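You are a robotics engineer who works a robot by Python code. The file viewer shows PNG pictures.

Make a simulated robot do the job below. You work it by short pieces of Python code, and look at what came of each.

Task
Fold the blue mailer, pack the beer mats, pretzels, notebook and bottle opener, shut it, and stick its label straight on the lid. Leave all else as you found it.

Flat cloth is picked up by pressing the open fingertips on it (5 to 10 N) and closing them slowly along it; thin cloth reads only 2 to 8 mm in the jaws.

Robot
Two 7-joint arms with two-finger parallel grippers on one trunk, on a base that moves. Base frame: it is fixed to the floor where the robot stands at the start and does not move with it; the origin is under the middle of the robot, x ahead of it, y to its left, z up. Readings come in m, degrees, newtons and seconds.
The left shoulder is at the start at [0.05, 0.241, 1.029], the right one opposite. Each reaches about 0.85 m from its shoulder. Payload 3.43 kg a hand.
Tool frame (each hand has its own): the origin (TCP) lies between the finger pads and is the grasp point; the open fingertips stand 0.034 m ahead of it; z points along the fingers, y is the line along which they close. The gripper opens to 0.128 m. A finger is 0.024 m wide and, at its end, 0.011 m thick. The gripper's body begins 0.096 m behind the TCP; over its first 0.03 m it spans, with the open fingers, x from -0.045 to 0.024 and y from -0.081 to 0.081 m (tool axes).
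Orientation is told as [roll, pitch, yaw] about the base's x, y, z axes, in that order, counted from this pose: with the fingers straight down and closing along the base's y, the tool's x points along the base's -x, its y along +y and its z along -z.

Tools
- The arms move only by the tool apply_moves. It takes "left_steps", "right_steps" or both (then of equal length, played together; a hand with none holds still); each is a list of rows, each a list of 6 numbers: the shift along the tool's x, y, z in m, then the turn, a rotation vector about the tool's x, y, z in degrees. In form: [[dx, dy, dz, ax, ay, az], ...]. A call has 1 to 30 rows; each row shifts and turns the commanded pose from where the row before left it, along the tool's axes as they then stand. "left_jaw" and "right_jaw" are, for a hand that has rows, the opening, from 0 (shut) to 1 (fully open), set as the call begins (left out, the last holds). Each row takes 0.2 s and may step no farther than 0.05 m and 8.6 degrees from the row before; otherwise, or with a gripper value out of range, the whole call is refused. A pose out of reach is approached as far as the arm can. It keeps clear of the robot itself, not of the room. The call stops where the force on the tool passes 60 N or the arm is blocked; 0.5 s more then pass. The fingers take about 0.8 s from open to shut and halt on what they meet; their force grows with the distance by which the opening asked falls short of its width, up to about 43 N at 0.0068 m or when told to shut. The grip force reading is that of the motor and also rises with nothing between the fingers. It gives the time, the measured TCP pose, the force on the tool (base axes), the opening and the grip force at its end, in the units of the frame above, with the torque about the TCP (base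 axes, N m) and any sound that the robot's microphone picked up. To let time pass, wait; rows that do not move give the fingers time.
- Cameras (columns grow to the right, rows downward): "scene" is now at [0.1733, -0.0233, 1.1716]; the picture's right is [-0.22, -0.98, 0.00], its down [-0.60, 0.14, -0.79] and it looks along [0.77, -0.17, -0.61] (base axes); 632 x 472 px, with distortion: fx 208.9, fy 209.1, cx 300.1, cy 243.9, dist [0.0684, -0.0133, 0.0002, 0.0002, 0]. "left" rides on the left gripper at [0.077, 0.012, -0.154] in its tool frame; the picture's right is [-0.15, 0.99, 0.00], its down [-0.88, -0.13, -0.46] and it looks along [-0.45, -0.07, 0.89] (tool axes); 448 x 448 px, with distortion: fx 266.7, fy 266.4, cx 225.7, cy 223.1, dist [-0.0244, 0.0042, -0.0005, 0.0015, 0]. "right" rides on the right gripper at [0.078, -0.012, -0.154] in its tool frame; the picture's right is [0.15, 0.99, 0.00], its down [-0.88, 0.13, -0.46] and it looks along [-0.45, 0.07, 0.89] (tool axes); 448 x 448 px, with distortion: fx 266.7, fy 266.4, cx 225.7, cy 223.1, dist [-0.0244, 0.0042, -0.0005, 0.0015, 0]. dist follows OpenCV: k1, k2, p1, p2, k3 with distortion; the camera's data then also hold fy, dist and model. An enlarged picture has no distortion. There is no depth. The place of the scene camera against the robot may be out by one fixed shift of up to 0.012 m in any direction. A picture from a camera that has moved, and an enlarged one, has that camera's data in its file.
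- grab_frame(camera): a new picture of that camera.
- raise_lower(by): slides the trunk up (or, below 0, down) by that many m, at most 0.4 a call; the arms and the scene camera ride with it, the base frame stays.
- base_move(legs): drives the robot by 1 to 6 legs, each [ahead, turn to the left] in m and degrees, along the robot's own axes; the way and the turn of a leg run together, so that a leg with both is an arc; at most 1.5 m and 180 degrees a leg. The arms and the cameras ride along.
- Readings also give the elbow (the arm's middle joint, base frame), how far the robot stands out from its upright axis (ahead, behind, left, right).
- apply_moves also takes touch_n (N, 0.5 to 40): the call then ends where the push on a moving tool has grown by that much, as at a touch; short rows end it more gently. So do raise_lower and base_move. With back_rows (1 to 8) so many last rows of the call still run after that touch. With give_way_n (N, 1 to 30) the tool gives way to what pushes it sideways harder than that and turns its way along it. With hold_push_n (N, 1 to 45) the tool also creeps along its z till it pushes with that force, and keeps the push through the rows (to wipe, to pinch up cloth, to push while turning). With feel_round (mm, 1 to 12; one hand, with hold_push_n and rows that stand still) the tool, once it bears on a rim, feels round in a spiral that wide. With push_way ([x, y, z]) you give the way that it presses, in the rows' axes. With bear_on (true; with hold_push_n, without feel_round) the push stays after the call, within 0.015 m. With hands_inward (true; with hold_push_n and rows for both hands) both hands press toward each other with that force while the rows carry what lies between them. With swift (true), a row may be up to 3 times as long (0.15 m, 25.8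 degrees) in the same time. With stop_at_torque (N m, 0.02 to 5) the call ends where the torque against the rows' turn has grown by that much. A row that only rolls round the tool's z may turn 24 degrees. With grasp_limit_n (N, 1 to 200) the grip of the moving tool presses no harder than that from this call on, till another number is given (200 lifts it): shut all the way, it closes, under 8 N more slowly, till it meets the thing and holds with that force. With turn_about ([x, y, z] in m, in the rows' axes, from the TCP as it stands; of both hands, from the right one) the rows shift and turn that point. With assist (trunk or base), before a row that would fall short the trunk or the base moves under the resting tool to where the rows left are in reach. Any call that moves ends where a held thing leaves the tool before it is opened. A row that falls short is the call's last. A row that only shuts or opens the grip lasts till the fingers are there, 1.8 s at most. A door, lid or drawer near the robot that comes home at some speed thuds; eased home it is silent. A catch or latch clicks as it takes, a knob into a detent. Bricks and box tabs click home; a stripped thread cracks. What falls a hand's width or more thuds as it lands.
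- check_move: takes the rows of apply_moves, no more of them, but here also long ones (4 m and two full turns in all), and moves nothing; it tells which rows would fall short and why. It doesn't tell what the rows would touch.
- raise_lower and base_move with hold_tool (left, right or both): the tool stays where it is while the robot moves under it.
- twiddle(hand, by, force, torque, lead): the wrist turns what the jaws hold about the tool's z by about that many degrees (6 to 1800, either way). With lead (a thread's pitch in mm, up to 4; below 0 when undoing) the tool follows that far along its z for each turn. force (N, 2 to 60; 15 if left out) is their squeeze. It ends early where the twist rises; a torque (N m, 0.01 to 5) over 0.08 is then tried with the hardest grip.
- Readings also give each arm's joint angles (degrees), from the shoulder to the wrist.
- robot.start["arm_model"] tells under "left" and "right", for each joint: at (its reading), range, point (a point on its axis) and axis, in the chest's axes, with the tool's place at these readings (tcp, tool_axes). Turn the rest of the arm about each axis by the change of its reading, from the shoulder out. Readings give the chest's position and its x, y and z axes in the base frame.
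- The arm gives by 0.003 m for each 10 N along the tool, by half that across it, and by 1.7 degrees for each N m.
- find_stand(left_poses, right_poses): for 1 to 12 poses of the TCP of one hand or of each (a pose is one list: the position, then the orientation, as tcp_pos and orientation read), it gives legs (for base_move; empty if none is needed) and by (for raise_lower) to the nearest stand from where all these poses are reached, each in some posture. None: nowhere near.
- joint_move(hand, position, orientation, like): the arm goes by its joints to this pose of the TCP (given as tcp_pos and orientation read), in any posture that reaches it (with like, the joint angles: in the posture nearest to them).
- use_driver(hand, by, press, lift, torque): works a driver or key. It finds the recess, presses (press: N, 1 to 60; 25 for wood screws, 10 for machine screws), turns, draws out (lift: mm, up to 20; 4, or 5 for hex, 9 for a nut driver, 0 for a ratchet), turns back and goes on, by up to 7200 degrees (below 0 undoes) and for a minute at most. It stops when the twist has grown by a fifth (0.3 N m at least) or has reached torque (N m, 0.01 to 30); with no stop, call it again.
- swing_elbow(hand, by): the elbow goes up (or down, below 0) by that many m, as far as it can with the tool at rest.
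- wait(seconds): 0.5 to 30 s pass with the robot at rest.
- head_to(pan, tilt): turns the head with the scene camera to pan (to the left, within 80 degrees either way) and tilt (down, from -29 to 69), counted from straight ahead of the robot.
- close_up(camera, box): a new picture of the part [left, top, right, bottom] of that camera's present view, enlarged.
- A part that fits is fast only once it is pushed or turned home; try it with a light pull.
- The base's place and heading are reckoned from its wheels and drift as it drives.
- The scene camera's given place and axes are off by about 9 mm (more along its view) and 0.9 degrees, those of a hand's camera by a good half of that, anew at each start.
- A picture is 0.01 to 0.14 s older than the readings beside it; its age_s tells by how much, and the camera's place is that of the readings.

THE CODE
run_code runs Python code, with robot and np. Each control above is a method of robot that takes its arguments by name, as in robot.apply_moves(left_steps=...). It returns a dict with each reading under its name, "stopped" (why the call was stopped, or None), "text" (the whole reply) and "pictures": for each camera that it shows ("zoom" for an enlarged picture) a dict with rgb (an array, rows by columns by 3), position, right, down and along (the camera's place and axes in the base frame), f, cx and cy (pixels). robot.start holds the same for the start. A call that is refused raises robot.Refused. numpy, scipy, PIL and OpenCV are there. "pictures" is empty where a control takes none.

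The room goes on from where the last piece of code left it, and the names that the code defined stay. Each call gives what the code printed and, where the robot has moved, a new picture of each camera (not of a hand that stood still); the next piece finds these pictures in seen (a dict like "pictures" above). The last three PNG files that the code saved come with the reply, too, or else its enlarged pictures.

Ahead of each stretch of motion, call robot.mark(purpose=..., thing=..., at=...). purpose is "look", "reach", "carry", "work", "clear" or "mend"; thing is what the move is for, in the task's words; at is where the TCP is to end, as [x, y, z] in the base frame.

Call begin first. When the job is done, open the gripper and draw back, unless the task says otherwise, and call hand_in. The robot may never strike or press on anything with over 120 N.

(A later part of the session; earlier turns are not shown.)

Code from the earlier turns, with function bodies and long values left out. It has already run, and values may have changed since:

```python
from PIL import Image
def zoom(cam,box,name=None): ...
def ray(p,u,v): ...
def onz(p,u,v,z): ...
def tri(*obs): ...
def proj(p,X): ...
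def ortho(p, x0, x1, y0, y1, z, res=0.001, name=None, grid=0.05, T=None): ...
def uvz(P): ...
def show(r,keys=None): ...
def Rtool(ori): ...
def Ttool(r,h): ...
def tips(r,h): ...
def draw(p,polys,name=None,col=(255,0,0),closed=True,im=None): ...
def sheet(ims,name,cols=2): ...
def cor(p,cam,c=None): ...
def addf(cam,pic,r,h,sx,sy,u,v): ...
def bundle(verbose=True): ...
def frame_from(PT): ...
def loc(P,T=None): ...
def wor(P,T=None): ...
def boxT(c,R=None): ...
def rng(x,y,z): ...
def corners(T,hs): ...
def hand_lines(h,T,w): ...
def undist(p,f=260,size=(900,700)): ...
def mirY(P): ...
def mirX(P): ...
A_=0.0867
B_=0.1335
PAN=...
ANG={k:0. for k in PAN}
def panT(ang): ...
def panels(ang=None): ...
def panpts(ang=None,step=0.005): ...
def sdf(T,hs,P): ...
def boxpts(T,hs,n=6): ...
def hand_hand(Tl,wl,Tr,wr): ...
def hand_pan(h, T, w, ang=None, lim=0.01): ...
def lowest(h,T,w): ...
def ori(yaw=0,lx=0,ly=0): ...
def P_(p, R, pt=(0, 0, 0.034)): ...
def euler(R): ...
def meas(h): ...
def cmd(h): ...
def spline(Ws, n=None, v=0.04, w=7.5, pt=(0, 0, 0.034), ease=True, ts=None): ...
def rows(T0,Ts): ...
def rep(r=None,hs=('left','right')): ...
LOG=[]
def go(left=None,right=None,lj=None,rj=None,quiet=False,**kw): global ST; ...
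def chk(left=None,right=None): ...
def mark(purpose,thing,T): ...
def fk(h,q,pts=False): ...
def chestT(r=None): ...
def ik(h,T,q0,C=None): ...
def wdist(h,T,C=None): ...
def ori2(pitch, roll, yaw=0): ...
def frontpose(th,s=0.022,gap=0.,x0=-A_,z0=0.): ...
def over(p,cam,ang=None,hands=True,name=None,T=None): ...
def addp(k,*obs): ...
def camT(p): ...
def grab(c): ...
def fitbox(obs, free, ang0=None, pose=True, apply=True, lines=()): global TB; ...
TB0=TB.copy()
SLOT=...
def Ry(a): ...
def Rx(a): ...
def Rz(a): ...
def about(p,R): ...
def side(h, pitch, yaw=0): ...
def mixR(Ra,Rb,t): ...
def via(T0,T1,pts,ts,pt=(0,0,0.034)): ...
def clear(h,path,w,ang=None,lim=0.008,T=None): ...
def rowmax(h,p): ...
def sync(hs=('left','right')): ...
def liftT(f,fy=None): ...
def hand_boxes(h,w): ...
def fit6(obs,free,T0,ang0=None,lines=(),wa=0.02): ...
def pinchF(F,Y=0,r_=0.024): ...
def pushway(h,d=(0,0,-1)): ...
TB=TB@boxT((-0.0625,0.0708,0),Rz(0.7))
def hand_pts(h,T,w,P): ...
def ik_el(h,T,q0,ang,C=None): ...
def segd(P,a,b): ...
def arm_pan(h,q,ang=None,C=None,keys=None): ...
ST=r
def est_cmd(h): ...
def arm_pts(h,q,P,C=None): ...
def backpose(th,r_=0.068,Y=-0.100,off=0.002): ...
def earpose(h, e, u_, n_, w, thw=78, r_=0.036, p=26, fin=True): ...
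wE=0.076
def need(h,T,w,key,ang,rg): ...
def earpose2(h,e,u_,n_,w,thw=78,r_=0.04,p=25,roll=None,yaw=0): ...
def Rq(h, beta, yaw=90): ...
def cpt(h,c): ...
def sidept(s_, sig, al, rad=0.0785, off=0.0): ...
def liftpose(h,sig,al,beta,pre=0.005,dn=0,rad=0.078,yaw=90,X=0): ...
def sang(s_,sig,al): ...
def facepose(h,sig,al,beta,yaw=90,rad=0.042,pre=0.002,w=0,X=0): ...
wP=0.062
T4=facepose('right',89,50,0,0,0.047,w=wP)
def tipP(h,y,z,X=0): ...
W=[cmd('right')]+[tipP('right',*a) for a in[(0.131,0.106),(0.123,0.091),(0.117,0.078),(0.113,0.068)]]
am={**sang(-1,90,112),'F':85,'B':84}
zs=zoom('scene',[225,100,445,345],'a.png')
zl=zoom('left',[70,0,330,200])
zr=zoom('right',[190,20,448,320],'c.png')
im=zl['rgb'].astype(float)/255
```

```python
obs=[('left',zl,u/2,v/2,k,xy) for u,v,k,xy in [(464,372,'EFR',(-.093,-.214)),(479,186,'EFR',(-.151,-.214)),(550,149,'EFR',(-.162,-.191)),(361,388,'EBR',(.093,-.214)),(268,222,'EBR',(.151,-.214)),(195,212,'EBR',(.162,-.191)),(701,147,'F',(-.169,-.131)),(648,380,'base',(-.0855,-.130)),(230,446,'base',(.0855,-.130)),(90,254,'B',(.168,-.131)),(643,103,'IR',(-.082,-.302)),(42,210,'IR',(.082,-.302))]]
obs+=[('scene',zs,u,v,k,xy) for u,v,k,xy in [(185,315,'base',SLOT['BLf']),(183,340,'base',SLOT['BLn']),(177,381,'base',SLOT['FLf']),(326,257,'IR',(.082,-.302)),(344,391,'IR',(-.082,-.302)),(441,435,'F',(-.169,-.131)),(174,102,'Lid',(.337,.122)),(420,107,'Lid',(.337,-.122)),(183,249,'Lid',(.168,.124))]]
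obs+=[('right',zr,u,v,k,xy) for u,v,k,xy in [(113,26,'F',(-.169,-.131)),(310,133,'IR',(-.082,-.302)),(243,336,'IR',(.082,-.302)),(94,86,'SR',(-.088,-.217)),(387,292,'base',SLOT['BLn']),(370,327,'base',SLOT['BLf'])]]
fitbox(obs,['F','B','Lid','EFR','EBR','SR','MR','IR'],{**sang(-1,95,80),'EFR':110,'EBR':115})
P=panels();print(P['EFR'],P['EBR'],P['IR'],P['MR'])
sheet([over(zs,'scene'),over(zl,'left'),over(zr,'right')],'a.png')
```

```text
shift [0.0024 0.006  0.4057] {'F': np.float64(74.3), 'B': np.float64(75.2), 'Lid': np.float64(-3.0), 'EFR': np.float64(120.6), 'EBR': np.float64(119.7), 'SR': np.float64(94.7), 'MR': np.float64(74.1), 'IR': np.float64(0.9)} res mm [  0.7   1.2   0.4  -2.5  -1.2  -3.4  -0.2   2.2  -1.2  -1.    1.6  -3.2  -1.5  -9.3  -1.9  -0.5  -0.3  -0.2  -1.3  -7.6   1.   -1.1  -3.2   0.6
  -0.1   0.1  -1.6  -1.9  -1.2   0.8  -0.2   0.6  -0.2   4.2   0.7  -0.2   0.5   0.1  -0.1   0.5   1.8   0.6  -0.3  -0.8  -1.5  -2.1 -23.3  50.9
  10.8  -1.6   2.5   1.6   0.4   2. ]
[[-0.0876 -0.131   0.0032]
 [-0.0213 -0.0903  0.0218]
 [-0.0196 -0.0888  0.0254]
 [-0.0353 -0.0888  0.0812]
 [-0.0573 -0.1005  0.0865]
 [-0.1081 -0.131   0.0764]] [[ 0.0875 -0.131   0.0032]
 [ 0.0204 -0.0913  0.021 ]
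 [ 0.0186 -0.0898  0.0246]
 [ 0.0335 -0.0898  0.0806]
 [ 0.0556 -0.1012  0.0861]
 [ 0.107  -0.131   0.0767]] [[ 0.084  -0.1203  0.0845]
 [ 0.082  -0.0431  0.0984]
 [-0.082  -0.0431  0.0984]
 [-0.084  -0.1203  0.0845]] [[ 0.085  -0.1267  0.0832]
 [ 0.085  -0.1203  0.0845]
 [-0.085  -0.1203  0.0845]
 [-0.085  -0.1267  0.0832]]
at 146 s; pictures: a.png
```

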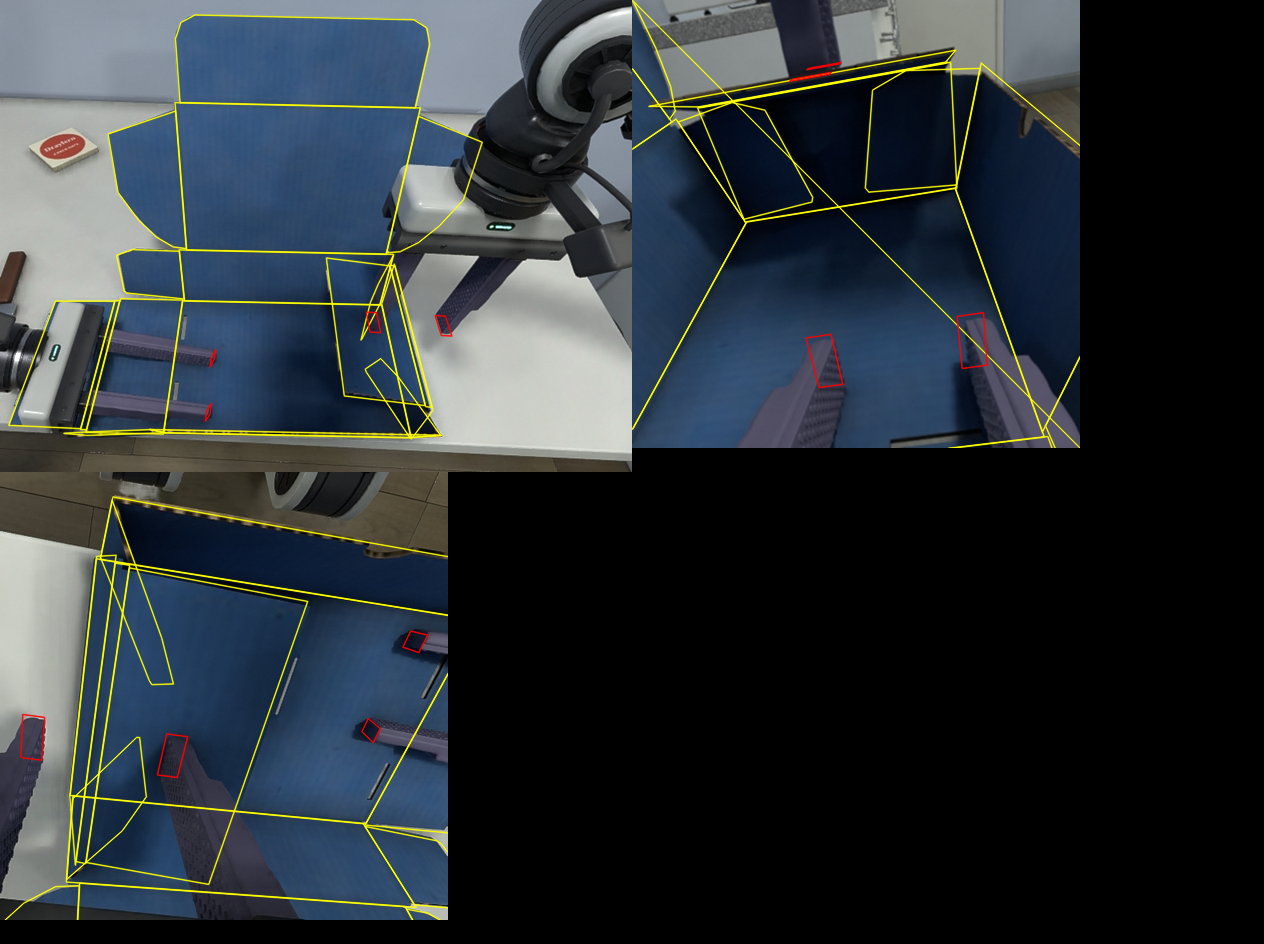

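```python
def cardpts(): return loc(wor([(x,y,(x+0.083)/0.149*0.267) for x in np.linspace(-0.083,0.066,14) for y in np.linspace(0.534,0.9,16)]+[(0.107-0.041*t,y,0.267*t) for t in np.linspace(0,1,10) for y in(0.54,0.6)],TB0))
cardP=cardpts()
print('box corners in first frame',loc(wor([(-A_,B_,0),(-A_,-B_,0),(-0.088,0.302,0)],TB),TB0).round(3))
q=np.array(ST['left_joint angles']);C=chestT();print(C[:3,3])
for sh in(0,0.06):
  for p,ya in((25,15),(40,20),(45,25)):
    T=boxT((0.025*(sh>0),-sh,0))@earpose2('left',1,0.066,-0.021,wE,thw=75,roll=0,yaw=ya,p=p)
    T2=boxT((0.025*(sh>0),-sh,0))@earpose2('left',1,0.026,0.054,wE,thw=76,roll=10,yaw=2,p=(p+25)/2)
    x,e=ik('left',T,q,C);x2,e=ik('left',T2,x,C)
    print(sh,p,ya,arm_pts('left',x,cardP),hand_pts('left',T,wE,cardP),arm_pts('left',x2,cardP),x.round(0))
```

```text
box corners in first frame [[-0.154  0.21   0.   ]
 [-0.147 -0.057  0.   ]
 [-0.159  0.378  0.   ]]
[-0.3773  0.0496  0.3266]
0 25 15 -0.033 (-0.0261, 'wrist') -0.006 [ 51.  56. -66.  82. 138. -51.  95.]
0 40 20 -0.004 (-0.0078, 'wrist') 0.01 [ 62.  59. -73.  93. 115. -47. 124.]
0 45 25 0.019 (0.0136, 'wrist') 0.015 [ 65.  60. -76.  98. 104. -46. 139.]
0.06 25 15 -0.001 (0.0181, 'wrist') 0.025 [ 54.  48. -67.  80. 132. -47. 101.]
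0.06 40 20 0.037 (0.0417, 'wrist') 0.038 [ 64.  49. -75.  90. 108. -45. 132.]
0.06 45 25 0.056 (0.0517, 'wrist') 0.043 [ 67.  50. -77.  94.  97. -46. 148.]
at 146 s; pictures: none, as the robot has not moved
```

```python
sync()
D=boxT((0.03,-0.085,0))
mark('carry','blue mailer',D@cmd('left'))
r=go([cmd('left')]*4,hold_push_n=24,bear_on=True,push_way=pushway('left'))
sync(['right'])
pl=spline([cmd('left'),boxT((0.002,-0.005,0))@D@cmd('left')],n=10);pr=spline([cmd('right'),D@cmd('right')],n=10)
print(chk(pl,pr))
r=go(pl+[pl[-1]],pr+[pr[-1]])
zs=zoom('scene',[250,95,490,335],'a.png');zl=zoom('left',[70,0,330,200])
def bright(p,name=None,s=2):
    im=p['rgb'].astype(float)/255;im=(np.clip(im**0.55*1.15,0,1)*255).astype(np.uint8)
    if name:Image.fromarray(im).resize((im.shape[1]*s,im.shape[0]*s),Image.BICUBIC).save(name)
    return im
bright(zl,'b.png');
```

```text
left tip [-0.0361  0.0834  0.0116] eul [-0.3 75.4 89.3] err mm [0. 0. 0.] F [ 1.1  1.5 24. ] w 0.0539 ff 0.1 q [35.7, 59.7, -72.3, 108.3, 145.9, -38.7, 76.6]
['left_mean force: [-0.02, 0.0, 16.83]', 'left_still pressing with: 24', 'right_mean force: [0.56, 1.06, 5.33]', "left joints allow a turn about the tool's z of: [270.0, -110.0]", 'stops so far: 2, the hardest at 64 N']
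every row is in reach
left tip [-0.0034 -0.0074  0.0112] eul [-0.3 76.  89.2] err mm [ 0.8 -0.7 -0.8] F [-0.8  0.4 25.3] w 0.0539 ff 0.5 q [42.8, 44.1, -77.3, 102.2, 137.2, -31.2, 87.8]
right tip [ 0.0282 -0.2073  0.0922] eul [ 1.9 -0.5 -0.2] err mm [-1.  -0.7  0.1] F [-2.3 -0.7  2.9] w 0.0593 ff 0.0 q [85.9, 60.6, -78.7, 116.5, -87.6, 96.0, -123.6]
["left joints allow a turn about the tool's z of: [280.0, -100.0]", "right joints allow a turn about the tool's z of: [290.0, -40.0]", 'stops so far: 2, the hardest at 64 N']
at 149 s; pictures: scene, right, left, a.png, b.png
```

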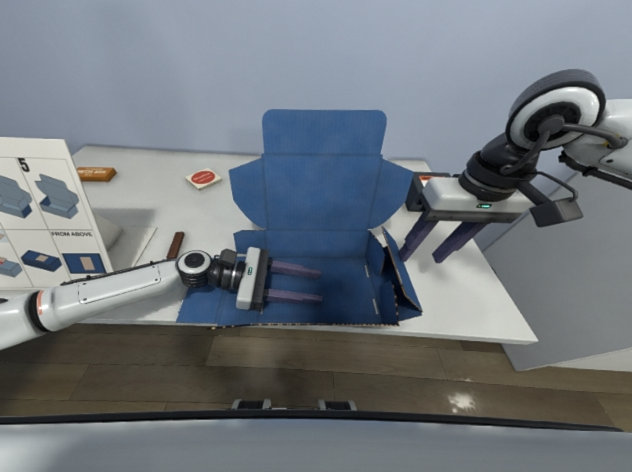

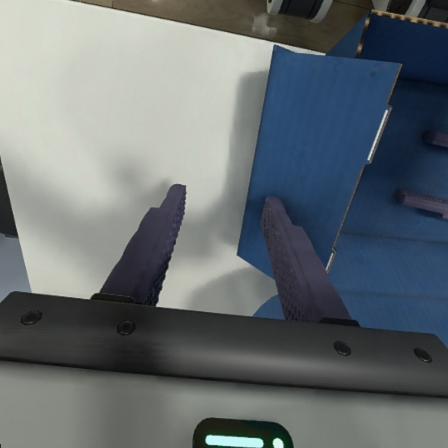

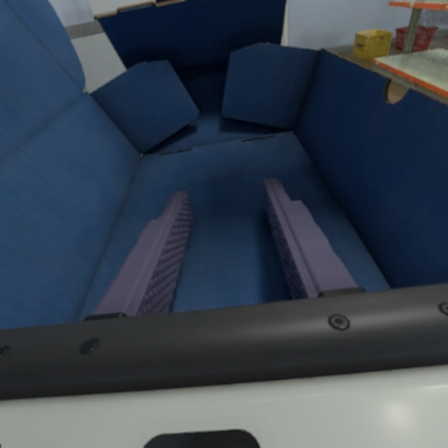

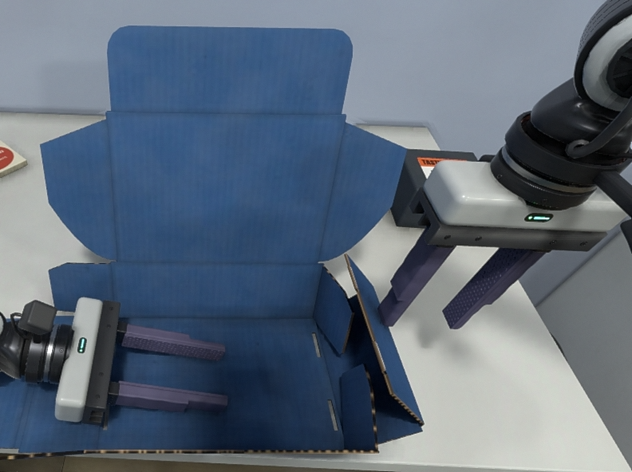

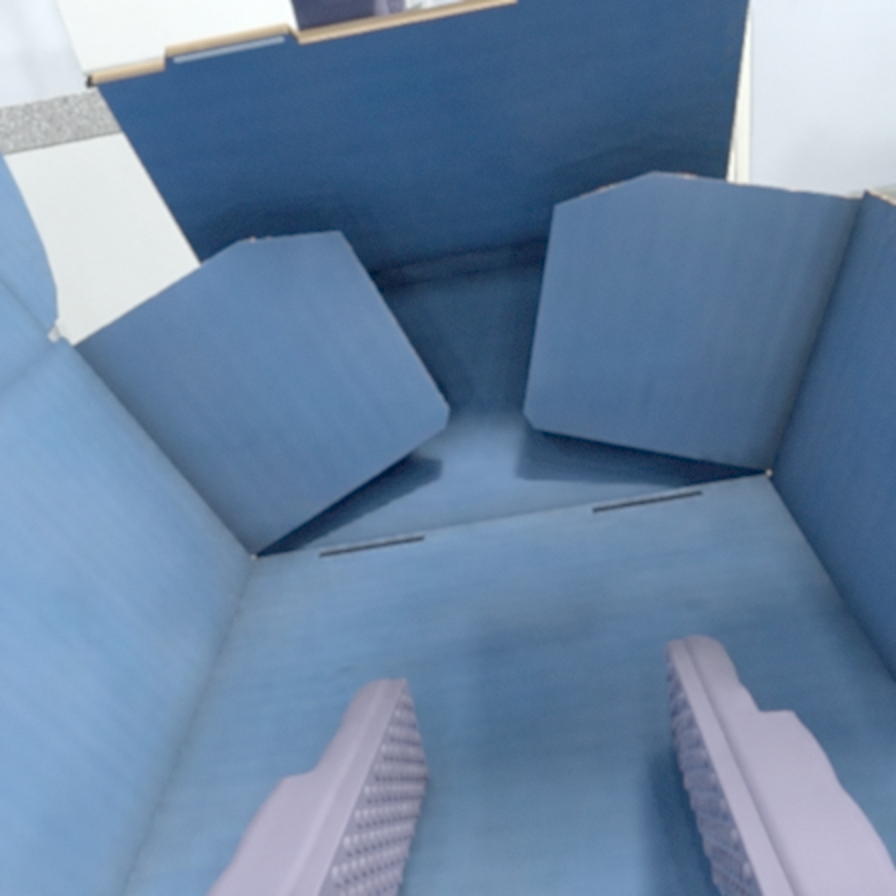

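```python
obs=[('scene',zs,u,v,k,xy) for u,v,k,xy in [(314,334,'base',SLOT['BRf']),(319,358,'base',SLOT['BRn']),(330,401,'base',SLOT['FRf']),(336,431,'base',SLOT['FRn']),(346,255,'IR',(.082,-.302)),(393,395,'IR',(-.082,-.302)),(377,451,'F',(-.169,-.131)),(106,112,'Lid',(.337,.122)),(346,114,'Lid',(.337,-.122)),(113,261,'Lid',(.168,.124)),(320,262,'Lid',(.168,-.124)),(422,431,'SR',(-.088,-.217)),(49,270,'EBL',(.151,.214))]]
obs+=[('left',zl,u/2,v/2,k,xy) for u,v,k,xy in [(320,555,'base',SLOT['BRf']),(424,539,'base',SLOT['BRn']),(594,510,'base',SLOT['FRf']),(702,493,'base',SLOT['FRn']),(524,412,'EFR',(-.093,-.214)),(554,206,'EFR',(-.151,-.214)),(450,410,'EBR',(.093,-.214)),(341,232,'EBR',(.151,-.214)),(90,80,'IR',(.082,-.302))]]
fitbox(obs,['F','B','Lid','EFR','EBR','SR','MR','EBL'],{'SR':45,'MR':60,'IR':0,'EFR':88,'EBR':88})
print(panels()['IR'].round(3));rep()
print('box corners in first frame',loc(wor([(-A_,B_,0),(-A_,-B_,0),(-0.088,0.302,0)],TB),TB0).round(3))
```

```text
shift [ 0.0013 -0.0003  0.687 ] {'F': np.float64(73.5), 'B': np.float64(71.0), 'Lid': np.float64(-3.3), 'EFR': np.float64(101.7), 'EBR': np.float64(89.8), 'SR': np.float64(47.3), 'MR': np.float64(84.2), 'EBL': np.float64(-7.8)} res mm [-0.9 -0.6 -0.4 -0.7 -1.8  0.4 -0.8  0.8  0.1  1.4 -0.3  4.1  1.2  0.2  0.2 -1.   0.1  0.9  2.3  1.5 -0.8  3.3  5.2  3.4 -4.5 -1.3 -2.1 -3.6 -2.2
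 -3.8 -1.  -3.6 -0.8 -3.9 -0.3  6.5 -0.4 -1.7  0.6  0.5 -0.5 -5.5 -1.1 -1.2]
[[ 0.084 -0.186  0.066]
 [ 0.082 -0.134  0.125]
 [-0.082 -0.134  0.125]
 [-0.084 -0.186  0.066]]
left tip [-0.0048 -0.007   0.0112] eul [-0.3 76.  88.6] err mm [ 0.8 -0.7 -0.8] F [-0.8  0.4 25.3] w 0.0539 ff 0.5 q [42.8, 44.1, -77.3, 102.2, 137.2, -31.2, 87.8]
right tip [ 0.0244 -0.2073  0.0922] eul [ 1.9 -0.5 -0.8] err mm [-1.  -0.7  0.1] F [-2.3 -0.7  2.9] w 0.0593 ff 0.0 q [85.9, 60.6, -78.7, 116.5, -87.6, 96.0, -123.6]
["left joints allow a turn about the tool's z of: [280.0, -100.0]", "right joints allow a turn about the tool's z of: [290.0, -40.0]", 'stops so far: 2, the hardest at 64 N']
box corners in first frame [[-0.154  0.208  0.   ]
 [-0.144 -0.059  0.   ]
 [-0.161  0.376  0.   ]]
at 149 s; pictures: none, as the robot has not moved
```

```python
est_cmd('left');sync(['right'])
HR=P_((0,-0.04,0.008),ori())
Wr=[cmd('right')]+[P_(p,ori()) for p in[(0.02,-0.243,0.112),(0.015,-0.245,0.165),(0.01,-0.17,0.185),(0,-0.07,0.155),(0,-0.043,0.08)]]+[HR]
pr=spline(Wr,n=20)
Wl=[cmd('left'),P_((-0.005,0.0,0.035),side('left',20)),P_((0.0,0.12,0.05),side('left',35))]
pl=[cmd('left')]*4+spline(Wl,n=10)
am={'SR':49,'MR':45}
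print(rowmax('right',pr),clear('right',pr[2:],0.085,am,0.015),clear('left',pl[6:],0.054,am,0.015),min(hand_hand(a,0.054,b,0.085) for a,b in zip(pl+[pl[-1]]*10,pr)))
cardP=cardpts();x,e=ik('left',Wl[-1],np.array(ST['left_joint angles']));print(arm_pts('left',x,cardP))
print(chk(pl,pr))
```

```text
(np.float64(0.028), np.float64(1.0)) {'IR': (0.0062, 'tip+', 0), 'base': (0.008, 'tip+', 17)} {} (0.0948, 'tip+', 'fin+')
0.093
every row is in reach
at 149 s; pictures: scene
```

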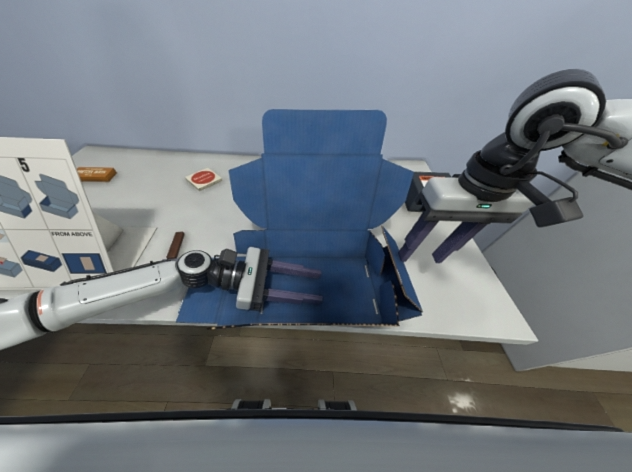

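```python
import inspect
print(ANG); print(np.round(TB,4)); print(np.round(TB0,4))
print(len(pl),len(pr))
for T in pl: print(np.round(T[:3,3]+0.034*T[:3,2],3),end=' ')
print()
for T in pr: print(np.round(T[:3,3]+0.034*T[:3,2],3),end=' ')
p=grab('scene')
from PIL import Image
Image.fromarray(p['rgb']).resize((1264,944),Image.LANCZOS).save('s.png')
```

```text
{'base': 0.0, 'F': np.float64(73.51546962266654), 'B': np.float64(71.03555910016841), 'Lid': np.float64(-3.3026836048455963), 'T': 0.0, 'DL': 0.0, 'EBL': np.float64(-7.7619853651524044), 'EFL': np.float64(-2.902448894467233), 'SL': 0.0, 'ML': 0.0, 'IL': 0.0, 'DR': np.float64(0.37150614816447347), 'EBR': np.float64(89.7949047404274), 'EFR': np.float64(101.69016746544078), 'SR': np.float64(47.299321886148036), 'MR': np.float64(84.232386495508), 'IR': 0}
[[ 0.9601 -0.2797  0.      0.7235]
 [ 0.2797  0.9601  0.     -0.4873]
 [ 0.      0.      1.      0.7826]
 [ 0.      0.      0.      1.    ]]
[[ 0.97   -0.243   0.      0.8026]
 [ 0.243   0.97    0.     -0.5479]
 [ 0.      0.      1.      0.7826]
 [ 0.      0.      0.      1.    ]]
14 20
[-0.004 -0.007 -0.001] [-0.004 -0.007 -0.001] [-0.004 -0.007 -0.001] [-0.004 -0.007 -0.001] [-0.005 -0.007  0.008] [-0.005 -0.004  0.025] [-0.005  0.001  0.036] [-0.005  0.009  0.04 ] [-0.004  0.022  0.043] [-0.004  0.039  0.046] [-0.003  0.059  0.048] [-0.002  0.084  0.049] [-0.001  0.107  0.05 ] [-0.    0.12  0.05] 
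[ 0.023 -0.22   0.096] [ 0.021 -0.239  0.105] [ 0.019 -0.244  0.123] [ 0.017 -0.245  0.15 ] [ 0.015 -0.244  0.167] [ 0.013 -0.229  0.176] [ 0.012 -0.202  0.182] [ 0.01  -0.174  0.185] [ 0.008 -0.15   0.184] [ 0.005 -0.125  0.179] [ 0.002 -0.101  0.171] [ 0.    -0.08   0.162] [ 0.    -0.067  0.152] [ 0.    -0.056  0.133] [ 0.    -0.048  0.109] [ 0.    -0.043  0.084] [ 0.    -0.042  0.061] [ 0.    -0.041  0.038] [ 0.    -0.04   0.019] [ 0.    -0.04   0.008]
at 149 s; pictures: s.png
```

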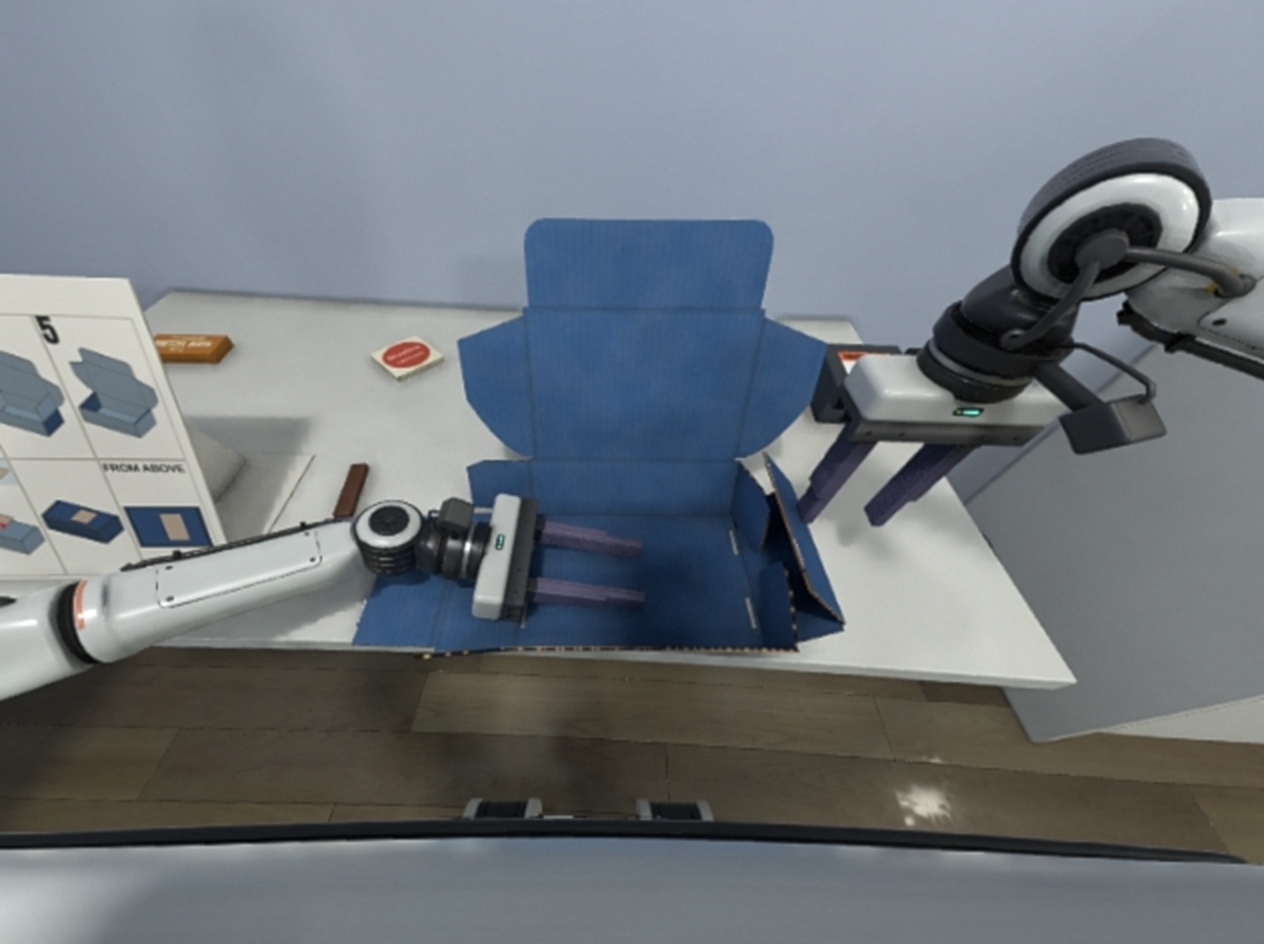

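```python
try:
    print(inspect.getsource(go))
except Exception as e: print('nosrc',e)
print(type(PAN), list(PAN.items())[:3] if isinstance(PAN,dict) else PAN[:3])
pn=panels(ANG)
print(type(pn), list(pn.keys()) if isinstance(pn,dict) else len(pn))
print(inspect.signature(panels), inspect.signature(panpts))
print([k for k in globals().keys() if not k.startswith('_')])
```

```text
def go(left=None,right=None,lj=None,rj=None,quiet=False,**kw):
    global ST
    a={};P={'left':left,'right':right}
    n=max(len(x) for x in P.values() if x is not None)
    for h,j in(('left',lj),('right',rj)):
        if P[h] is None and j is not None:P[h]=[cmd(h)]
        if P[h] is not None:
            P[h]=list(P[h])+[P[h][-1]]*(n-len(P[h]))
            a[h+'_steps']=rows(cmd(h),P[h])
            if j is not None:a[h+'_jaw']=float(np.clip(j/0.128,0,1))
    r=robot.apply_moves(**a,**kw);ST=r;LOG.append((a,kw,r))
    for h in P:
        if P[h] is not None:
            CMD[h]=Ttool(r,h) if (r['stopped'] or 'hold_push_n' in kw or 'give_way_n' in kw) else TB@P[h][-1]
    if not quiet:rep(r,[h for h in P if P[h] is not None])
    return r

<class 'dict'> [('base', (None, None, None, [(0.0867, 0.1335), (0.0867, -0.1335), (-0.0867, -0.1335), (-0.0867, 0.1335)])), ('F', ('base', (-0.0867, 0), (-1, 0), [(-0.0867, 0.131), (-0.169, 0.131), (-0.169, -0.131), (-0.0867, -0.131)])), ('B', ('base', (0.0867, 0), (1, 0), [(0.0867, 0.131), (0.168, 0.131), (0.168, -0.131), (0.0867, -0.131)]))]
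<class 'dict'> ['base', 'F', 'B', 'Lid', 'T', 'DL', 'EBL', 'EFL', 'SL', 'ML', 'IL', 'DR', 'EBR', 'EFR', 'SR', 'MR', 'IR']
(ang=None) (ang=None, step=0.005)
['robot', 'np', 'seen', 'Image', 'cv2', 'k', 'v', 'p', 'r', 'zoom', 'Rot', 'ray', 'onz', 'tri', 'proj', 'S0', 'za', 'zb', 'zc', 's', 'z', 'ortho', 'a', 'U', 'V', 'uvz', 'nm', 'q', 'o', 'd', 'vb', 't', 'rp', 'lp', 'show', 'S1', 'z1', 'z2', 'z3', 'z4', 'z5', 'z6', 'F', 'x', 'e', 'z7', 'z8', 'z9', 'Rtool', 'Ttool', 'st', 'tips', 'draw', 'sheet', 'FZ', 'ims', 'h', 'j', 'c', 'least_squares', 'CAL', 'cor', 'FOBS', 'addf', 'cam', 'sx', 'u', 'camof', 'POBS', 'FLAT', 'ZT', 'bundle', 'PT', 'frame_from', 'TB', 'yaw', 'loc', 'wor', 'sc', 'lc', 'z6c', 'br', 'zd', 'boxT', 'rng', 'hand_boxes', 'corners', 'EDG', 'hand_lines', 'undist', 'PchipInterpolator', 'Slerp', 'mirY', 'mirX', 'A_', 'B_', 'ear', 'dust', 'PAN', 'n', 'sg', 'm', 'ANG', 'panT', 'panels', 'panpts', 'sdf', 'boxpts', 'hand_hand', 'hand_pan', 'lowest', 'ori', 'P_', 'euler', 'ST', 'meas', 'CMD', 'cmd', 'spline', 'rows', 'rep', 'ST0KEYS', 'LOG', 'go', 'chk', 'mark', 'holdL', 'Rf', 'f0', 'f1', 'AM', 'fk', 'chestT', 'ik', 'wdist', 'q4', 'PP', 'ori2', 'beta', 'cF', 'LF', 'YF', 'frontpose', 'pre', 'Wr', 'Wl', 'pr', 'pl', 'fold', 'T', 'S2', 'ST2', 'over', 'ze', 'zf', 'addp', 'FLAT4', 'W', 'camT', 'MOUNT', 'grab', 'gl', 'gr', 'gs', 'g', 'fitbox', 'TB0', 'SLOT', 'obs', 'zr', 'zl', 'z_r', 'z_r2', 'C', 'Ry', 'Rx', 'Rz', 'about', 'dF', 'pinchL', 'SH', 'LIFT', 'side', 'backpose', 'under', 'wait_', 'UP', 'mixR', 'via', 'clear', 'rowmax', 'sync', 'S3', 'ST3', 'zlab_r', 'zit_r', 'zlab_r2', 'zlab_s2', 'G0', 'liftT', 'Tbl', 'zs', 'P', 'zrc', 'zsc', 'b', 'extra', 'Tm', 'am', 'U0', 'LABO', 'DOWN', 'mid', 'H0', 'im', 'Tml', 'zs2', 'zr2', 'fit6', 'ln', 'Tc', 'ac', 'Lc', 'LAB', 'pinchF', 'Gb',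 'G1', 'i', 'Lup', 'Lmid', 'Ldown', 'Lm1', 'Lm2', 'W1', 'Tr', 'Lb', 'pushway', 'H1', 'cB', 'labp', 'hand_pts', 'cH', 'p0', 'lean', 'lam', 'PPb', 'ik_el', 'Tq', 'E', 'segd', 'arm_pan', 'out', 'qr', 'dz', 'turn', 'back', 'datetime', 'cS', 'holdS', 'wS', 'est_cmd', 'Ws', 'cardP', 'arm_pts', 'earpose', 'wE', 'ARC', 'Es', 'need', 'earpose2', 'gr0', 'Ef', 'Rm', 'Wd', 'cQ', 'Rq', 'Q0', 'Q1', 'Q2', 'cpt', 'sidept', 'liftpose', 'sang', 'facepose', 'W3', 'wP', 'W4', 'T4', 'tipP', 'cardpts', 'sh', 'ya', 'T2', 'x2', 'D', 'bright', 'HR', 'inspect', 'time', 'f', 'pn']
at 149 s; pictures: none, as the robot has not moved
```

```python
def com(ang=None):
    ang={**ANG,**(ang or {})};Ts=panT(ang);M=0;S=np.zeros(3)
    for k in PAN:
        P=np.array(PAN[k][3]);x,y=P.T;x1,y1=np.roll(x,-1),np.roll(y,-1);c=x*y1-x1*y;A=c.sum()/2
        cx,cy=((x+x1)*c).sum()/6/A,((y+y1)*c).sum()/6/A
        S+=abs(A)*wor([cx,cy,0],Ts[k]);M+=abs(A)
    return S/M,M
print(com(sang(-1,49,45)))
print(chk(pl,pr))
print(clear('right',pr,0.085,sang(-1,49,45)),clear('left',pl,0.054))
print([hand_hand(pl[min(i,len(pl)-1)],0.054,pr[i],0.085)[0] for i in range(len(pr))])
print(np.round(HR,3),euler(HR[:3,:3]))
rep()
```

```text
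(array([0.0482, 0.0071, 0.0745]), np.float64(0.24685300000000004))
every row is in reach
{'IR': (-0.0019, 'tip+', 1)} {'base': (-0.0081, 'body', 0), 'SL': (-0.0113, 'body', 0)}
[0.1781, 0.1988, 0.2116, 0.2281, 0.2329, 0.2179, 0.1981, 0.1831, 0.1721, 0.1608, 0.1514, 0.1467, 0.1465, 0.138, 0.1193, 0.1068, 0.1025, 0.0983, 0.095, 0.0948]
[[-1.     0.     0.     0.   ]
 [ 0.     1.     0.    -0.04 ]
 [ 0.     0.    -1.     0.042]
 [ 0.     0.     0.     1.   ]] [0. 0. 0.]
left tip [-0.0048 -0.007   0.0112] eul [-0.3 76.  88.6] err mm [-0.6  0.3 12.7] F [-0.8  0.4 25.3] w 0.0539 ff 0.5 q [42.8, 44.1, -77.3, 102.2, 137.2, -31.2, 87.8]
right tip [ 0.0244 -0.2073  0.0922] eul [ 1.9 -0.5 -0.8] err mm [0. 0. 0.] F [-2.3 -0.7  2.9] w 0.0593 ff 0.0 q [85.9, 60.6, -78.7, 116.5, -87.6, 96.0, -123.6]
["left joints allow a turn about the tool's z of: [280.0, -100.0]", "right joints allow a turn about the tool's z of: [290.0, -40.0]", 'stops so far: 2, the hardest at 64 N']
at 149 s; pictures: scene
```

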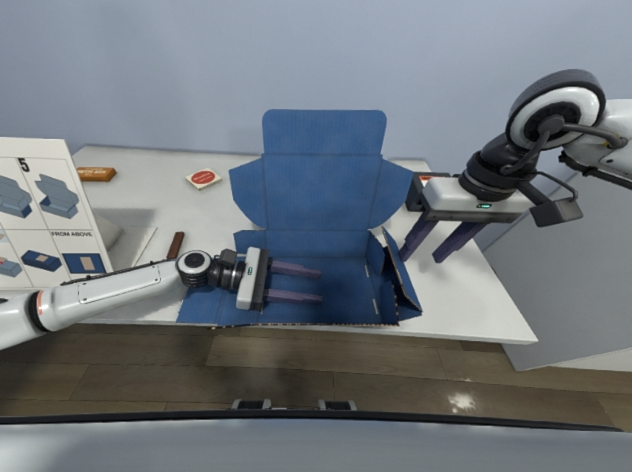

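```python
mark('reach','blue mailer',HR)
r=go(pl,pr,rj=0.085)
```

```text
left tip [-0.0003  0.1196  0.0503] eul [ 0.  52.4 90.8] err mm [-0.6 -1.4  1.5] F [ 0.6 -0.4  0. ] w 0.0539 ff 0.2 q [79.9, 64.7, -100.6, 118.8, 122.2, -36.7, 119.0]
right tip [ 0.0006 -0.0384  0.0069] eul [-0.2  0.  -0.3] err mm [ 0.6  1.7 -1.1] F [-0.2 -0.6  0.5] w 0.0851 ff 0.1 q [84.6, 30.9, -93.5, 114.1, -96.9, 86.4, -96.6]
["left joints allow a turn about the tool's z of: [300.0, -80.0]", "right joints allow a turn about the tool's z of: [270.0, -70.0]", 'stops so far: 2, the hardest at 64 N']
at 154 s; pictures: scene, right, left
```

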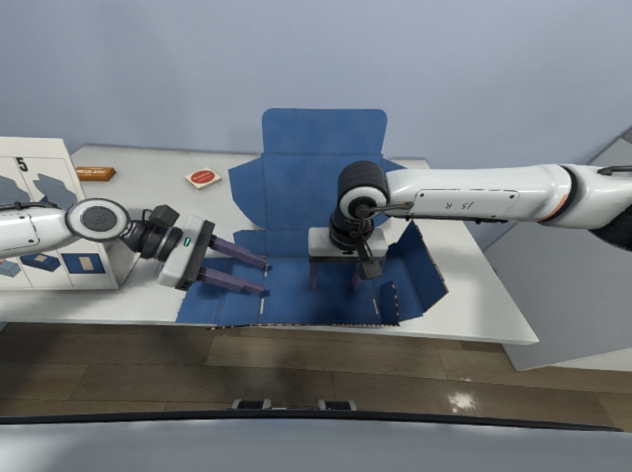

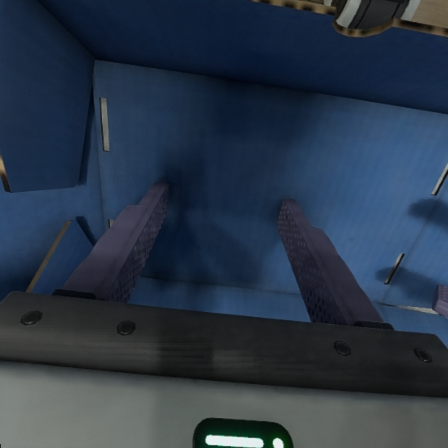

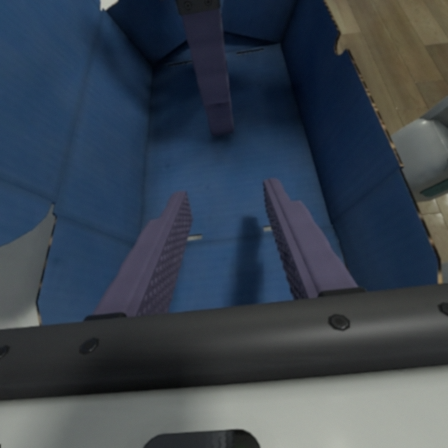

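```python
H_a=boxT((0,0,-0.008),np.eye(3))@HR
H_b=boxT((0.03,-0.085,0),np.eye(3))@H_a
print(clear('left',[boxT((-0.03*t,0.085*t,0),np.eye(3))@cmd('left') for t in np.linspace(0,1,6)],0.054))
mark('work','blue mailer',H_b)
r=go(right=[H_a,H_a],hold_push_n=14,bear_on=True)
est_cmd('right');T_before=meas('right').copy()
Hd=boxT((0.03,-0.085,0),np.eye(3))@cmd('right')
path=spline([cmd('right'),Hd],n=7)
r=go(right=path,hold_push_n=20,bear_on=True)
print(np.round(meas('right')[:3,3]-T_before[:3,3],4))
```

```text
{}
right tip [-0.0001 -0.0375  0.    ] eul [ 0.  -0.2 -0.2] err mm [0. 0. 0.] F [-2.8 -4.5 25.2] w 0.0847 ff 0.0 q [83.6, 30.9, -93.9, 113.6, -98.0, 85.6, -96.8]
['right_still pressing with: 14', "right joints allow a turn about the tool's z of: [280.0, -70.0]", 'stops so far: 2, the hardest at 64 N']
right tip [ 0.0301 -0.1181  0.0001] eul [-0.1 -0.1 -0.1] err mm [0. 0. 0.] F [-2.9  5.9 18.5] w 0.0847 ff 0.0 q [84.0, 44.1, -93.7, 112.8, -97.0, 84.4, -111.0]
['right_still pressing with: 20', "right joints allow a turn about the tool's z of: [280.0, -60.0]", 'stops so far: 2, the hardest at 64 N']
[ 0.0303 -0.0805  0.0001]
at 157 s; pictures: scene, right
```

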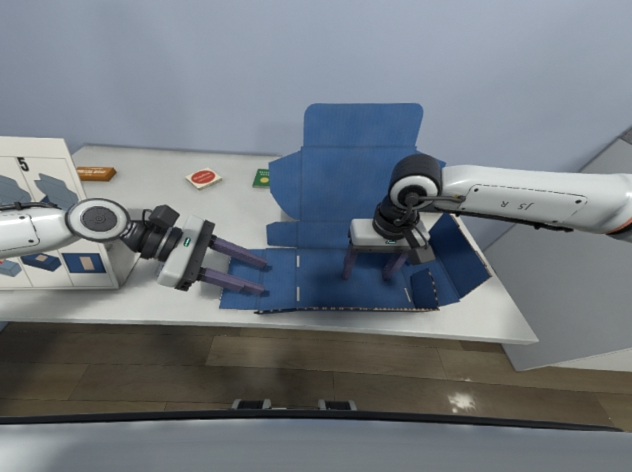

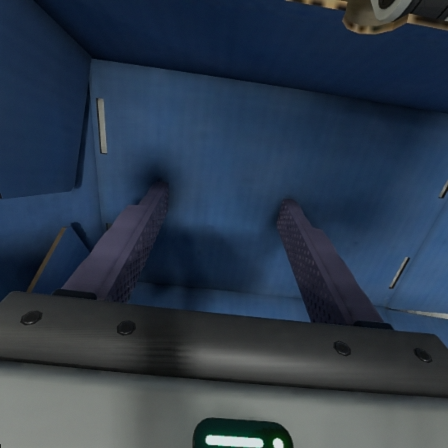

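```python
TB=TB@boxT((0.0303,-0.0805,0),np.eye(3))
ANG.update(sang(-1,49,45))
gs=grab('scene');gl=grab('left');gr=grab('right')
zs=zoom('scene',[210,200,370,320])
def ov(p,cam,s=2,ang=None):
    q=dict(p);q['rgb']=bright(p);return over(q,cam,ang)
print(ov(gl,'left').shape,ov(zs,'scene').shape,zs['rgb'].shape)
Image.fromarray(ov(gl,'left')).save('a.png');Image.fromarray(ov(gr,'right')).save('b.png');Image.fromarray(ov(zs,'scene')).save('c.png')
```

```text
(448, 448, 3) (472, 632, 3) (472, 632, 3)
at 157 s; pictures: a.png, b.png, c.png
```

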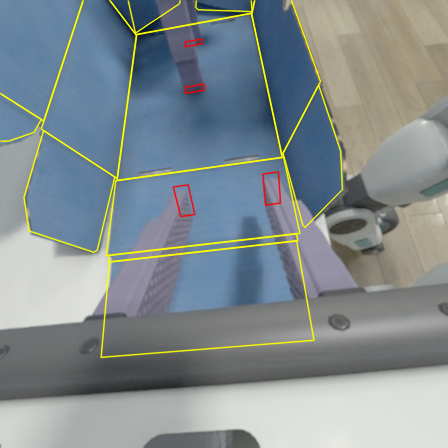

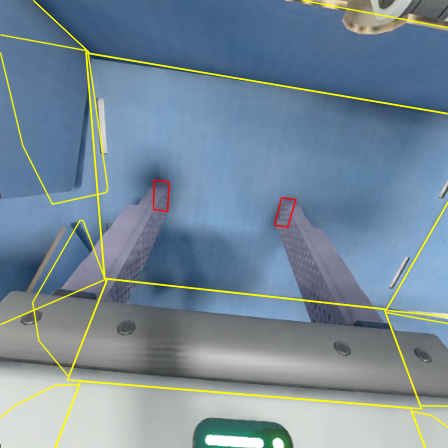

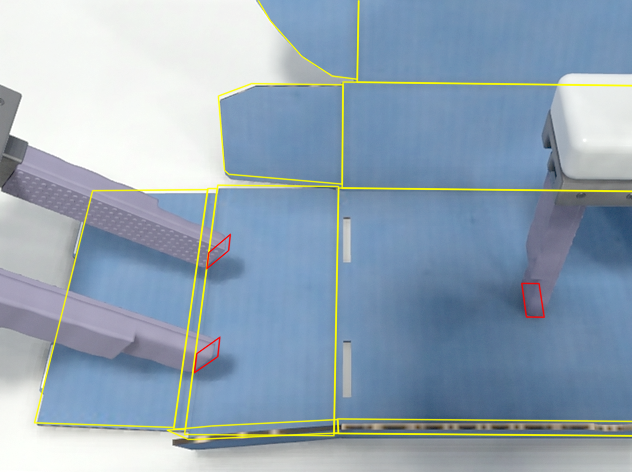

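```python
obs=[('right',gr,100.5,99,'base',SLOT['FRn']),('right',gr,104,153,'base',SLOT['FRf']),('right',gr,406,258,'base',SLOT['BLn']),('right',gr,391.5,288,'base',SLOT['BLf']),
('scene',zs,347,218,'base',SLOT['BLf']),('scene',zs,347,262,'base',SLOT['BLn']),('scene',zs,347,341,'base',SLOT['FLf']),('scene',zs,347,397,'base',SLOT['FLn']),
('scene',zs,221,100,'EBL',(0.151,0.214)),('scene',zs,258,86,'EBL',(0.162,0.191)),('scene',zs,173,440,'EFL',(-0.151,0.214)),('scene',zs,190,445,'EFL',(-0.162,0.191))]
fitbox(obs,['EBL','EFL','B','F'],apply=False)
bright(gl,'a.png',2);bright(gr,'b.png',2)
for a,kw,r in LOG:
    pass
print(len(LOG))
for i,(a,kw,r) in enumerate(LOG): print(i,{k:(len(v) if isinstance(v,list) else round(v*0.128,3)) for k,v in a.items()},kw,r['stopped'], np.round(r['left_wrist_force'],0),np.round(r['right_wrist_force'],0))
```

```text
shift [ 0.     -0.0004  0.7162] {'EBL': np.float64(-17.4), 'EFL': np.float64(3.3), 'B': np.float64(82.3), 'F': np.float64(63.6)} res mm [-2.4 -0.8 -1.9 -0.3  2.4 -0.1 -0.2  0.8 -0.3 -0.7 -0.1 -0.7  0.1  0.3  0.3 -0.1 -0.6 -4.5 -4.1  0.3 -1.9 -0.1 11.8  0. ]
53
0 {'left_steps': 16, 'left_jaw': 0.1, 'right_steps': 16, 'right_jaw': 0.0} {} None [ 0. -0. -0.] [ 0. -1.  0.]
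1 {'left_steps': 4, 'right_steps': 4} {} None [ 0. -1.  1.] [-0.  1.  1.]
2 {'left_steps': 4} {'hold_push_n': 18, 'bear_on': True} None [-2.  3. 17.] [-0. -0.  0.]
3 {'right_steps': 25} {} None [ 4.  2. 17.] [-2. -1.  6.]
4 {'right_steps': 8} {} None [ 3.  2. 18.] [-1.  0.  0.]
5 {'right_steps': 15} {} None [ 5.  2. 18.] [-5. -6. 11.]
6 {'right_steps': 11} {} None [ 3.  3. 17.] [-1. -0.  0.]
7 {'left_steps': 18, 'left_jaw': 0.07, 'right_steps': 18} {} None [0. 0. 0.] [-1.  1. -0.]
8 {'left_steps': 1, 'left_jaw': 0.0} {} None [ 2. -0.  2.] [ 0. -0.  1.]
9 {'left_steps': 10} {} None [0. 0. 1.] [-0.  1.  1.]
10 {'right_steps': 14} {} None [0. 0. 0.] [ 0. -0.  0.]
11 {'left_steps': 11} {} None [ 0. -0.  0.] [-1.  1. -1.]
12 {'left_steps': 3} {} None [-1.  0.  3.] [ 0. -1. -2.]
13 {'left_steps': 22, 'left_jaw': 0.09} {} stopped in row 22 (left hand): the force on the tool passed its limit at 64 N (the readings are from after the stop); the commanded pose is now the measured one [1. 1. 0.] [ 0.  0. -0.]
14 {'left_steps': 12, 'left_jaw': 0.1} {} None [ 0. -0.  1.] [ 0. -0. -0.]
15 {'left_steps': 1, 'left_jaw': 0.0} {} None [ 0.  0. -1.] [ 0.  0. -1.]
16 {'left_steps': 16, 'right_steps': 16} {} None [ 0.  1. -2.] [-0. -0.  0.]
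17 {'left_steps': 8} {} None [-1.  0.  1.] [-0. -1. -2.]
18 {'left_steps': 1, 'left_jaw': 0.08} {} None [ 0. -0.  0.] [1. 0. 0.]
19 {'left_steps': 22, 'left_jaw': 0.085} {} None [-0. -0. -0.] [ 0.  0. -0.]
20 {'left_steps': 12, 'right_steps': 12} {} None [-2.  1. 17.] [ 4. -1. -5.]
21 {'left_steps': 5} {'hold_push_n': 28, 'bear_on': True, 'push_way': [0.4694715627858908, 0.0, 0.882947592858927]} None [-1.  2. 25.] [-1. -2. -9.]
22 {'left_steps': 6} {'hold_push_n': 44, 'bear_on': True, 'push_way': [0.48022349744318893, -0.0030618114976969646, 0.8771408198309916]} None [-3.  7. 46.] [ 2. -3. -6.]
23 {'right_steps': 16} {} None [-3.  6. 44.] [ 3.  1. -2.]
24 {'left_steps': 5} {'hold_push_n': 32, 'bear_on': True, 'push_way': [0.5877734234281168, -0.0017541005249360863, 0.8090236868243972]} None [-3.  2. 29.] [ 3.  2. -2.]
25 {'right_steps': 10} {} None [-5.  4. 32.] [ 4. -2.  8.]
26 {'right_steps': 16} {} None [-6.  3. 33.] [ 0. -1. -1.]
27 {'left_steps': 20, 'left_jaw': 0.064, 'right_steps': 20} {} None [-0.  1. -0.] [-0.  1. -0.]
28 {'left_steps': 3, 'left_jaw': 0.054} {} None [-0.  1.  0.] [ 1. -0. -1.]
29 {'left_steps': 5} {'hold_push_n': 30, 'bear_on': True, 'push_way': [-0.9455185755993167, 2.220446049250313e-16, 0.3255681544571569]} None [-1.  1. 29.] [-0. -0.  1.]
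30 {'right_steps': 22} {} None [ 1.  0. 29.] [1. 2. 8.]
31 {'right_steps': 7} {} None [ 1. -0. 29.] [ 7. -2. 26.]
32 {'right_steps': 19} {} None [-0. -0. 30.] [ 0.  1. -1.]
33 {'right_steps': 8} {} None [-0.  0. 30.] [-1. -0.  0.]
34 {'right_steps': 16, 'right_jaw': 0.076} {} None [ 0. -0. 31.] [ 1.  0. -0.]
35 {'right_steps': 1, 'right_jaw': 0.013} {} None [-0.  1. 30.] [1. 0. 1.]
36 {'right_steps': 21, 'right_jaw': 0.076} {} None [ 0.  0. 30.] [-0.  0. -1.]
37 {'right_steps': 15} {} None [-1.  0. 30.] [ 1. -0. -0.]
38 {'right_steps': 1, 'right_jaw': 0.014} {} None [-0. -0. 31.] [-1.  0.  0.]
39 {'right_steps': 10, 'right_jaw': 0.076} {} None [ 0.  0. 30.] [-0. -0.  0.]
40 {'right_steps': 11, 'right_jaw': 0.0} {} None [ 0.  0. 30.] [-0.  1. -0.]
41 {'right_steps': 6} {} None [ 2. -0. 31.] [-1. -1.  6.]
42 {'right_steps': 6} {} None [ 0. -0. 30.] [  2. -11.   5.]
43 {'right_steps': 13} {} None [ 1.  0. 31.] [ 1. -3.  2.]
44 {'right_steps': 20} {} None [ 0. -0. 30.] [-0. -2.  1.]
45 {'right_steps': 11} {} None [ 0. -1. 30.] [ 1. -0. -0.]
46 {'right_steps': 7, 'right_jaw': 0.062} {} None [-0.  0. 30.] [ 1. -1.  1.]
47 {'right_steps': 10} {} stopped in row 10 (right hand): the force on the tool passed its limit at 61 N (the readings are from after the stop); the commanded pose is now the measured one [0. 0. 3.] [ 1. -2.  6.]
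48 {'left_steps': 4} {'hold_push_n': 24, 'bear_on': True, 'push_way': [-0.9631625667976582, -0.0037547070322009324, 0.2688936073893333]} None [ 1.  2. 24.] [1. 1. 6.]
49 {'left_steps': 11, 'right_steps': 11} {} None [-1.  0. 25.] [-2. -1.  3.]
50 {'left_steps': 20, 'right_steps': 20, 'right_jaw': 0.085} {} None [ 1. -0.  0.] [ 0. -1.  0.]
51 {'right_steps': 2} {'hold_push_n': 14, 'bear_on': True} None [ 0.  0. -0.] [-1. -5. 25.]
52 {'right_steps': 7} {'hold_push_n': 20, 'bear_on': True} None [0. 0. 0.] [-4.  5. 18.]
at 157 s; pictures: a.png, b.png
```

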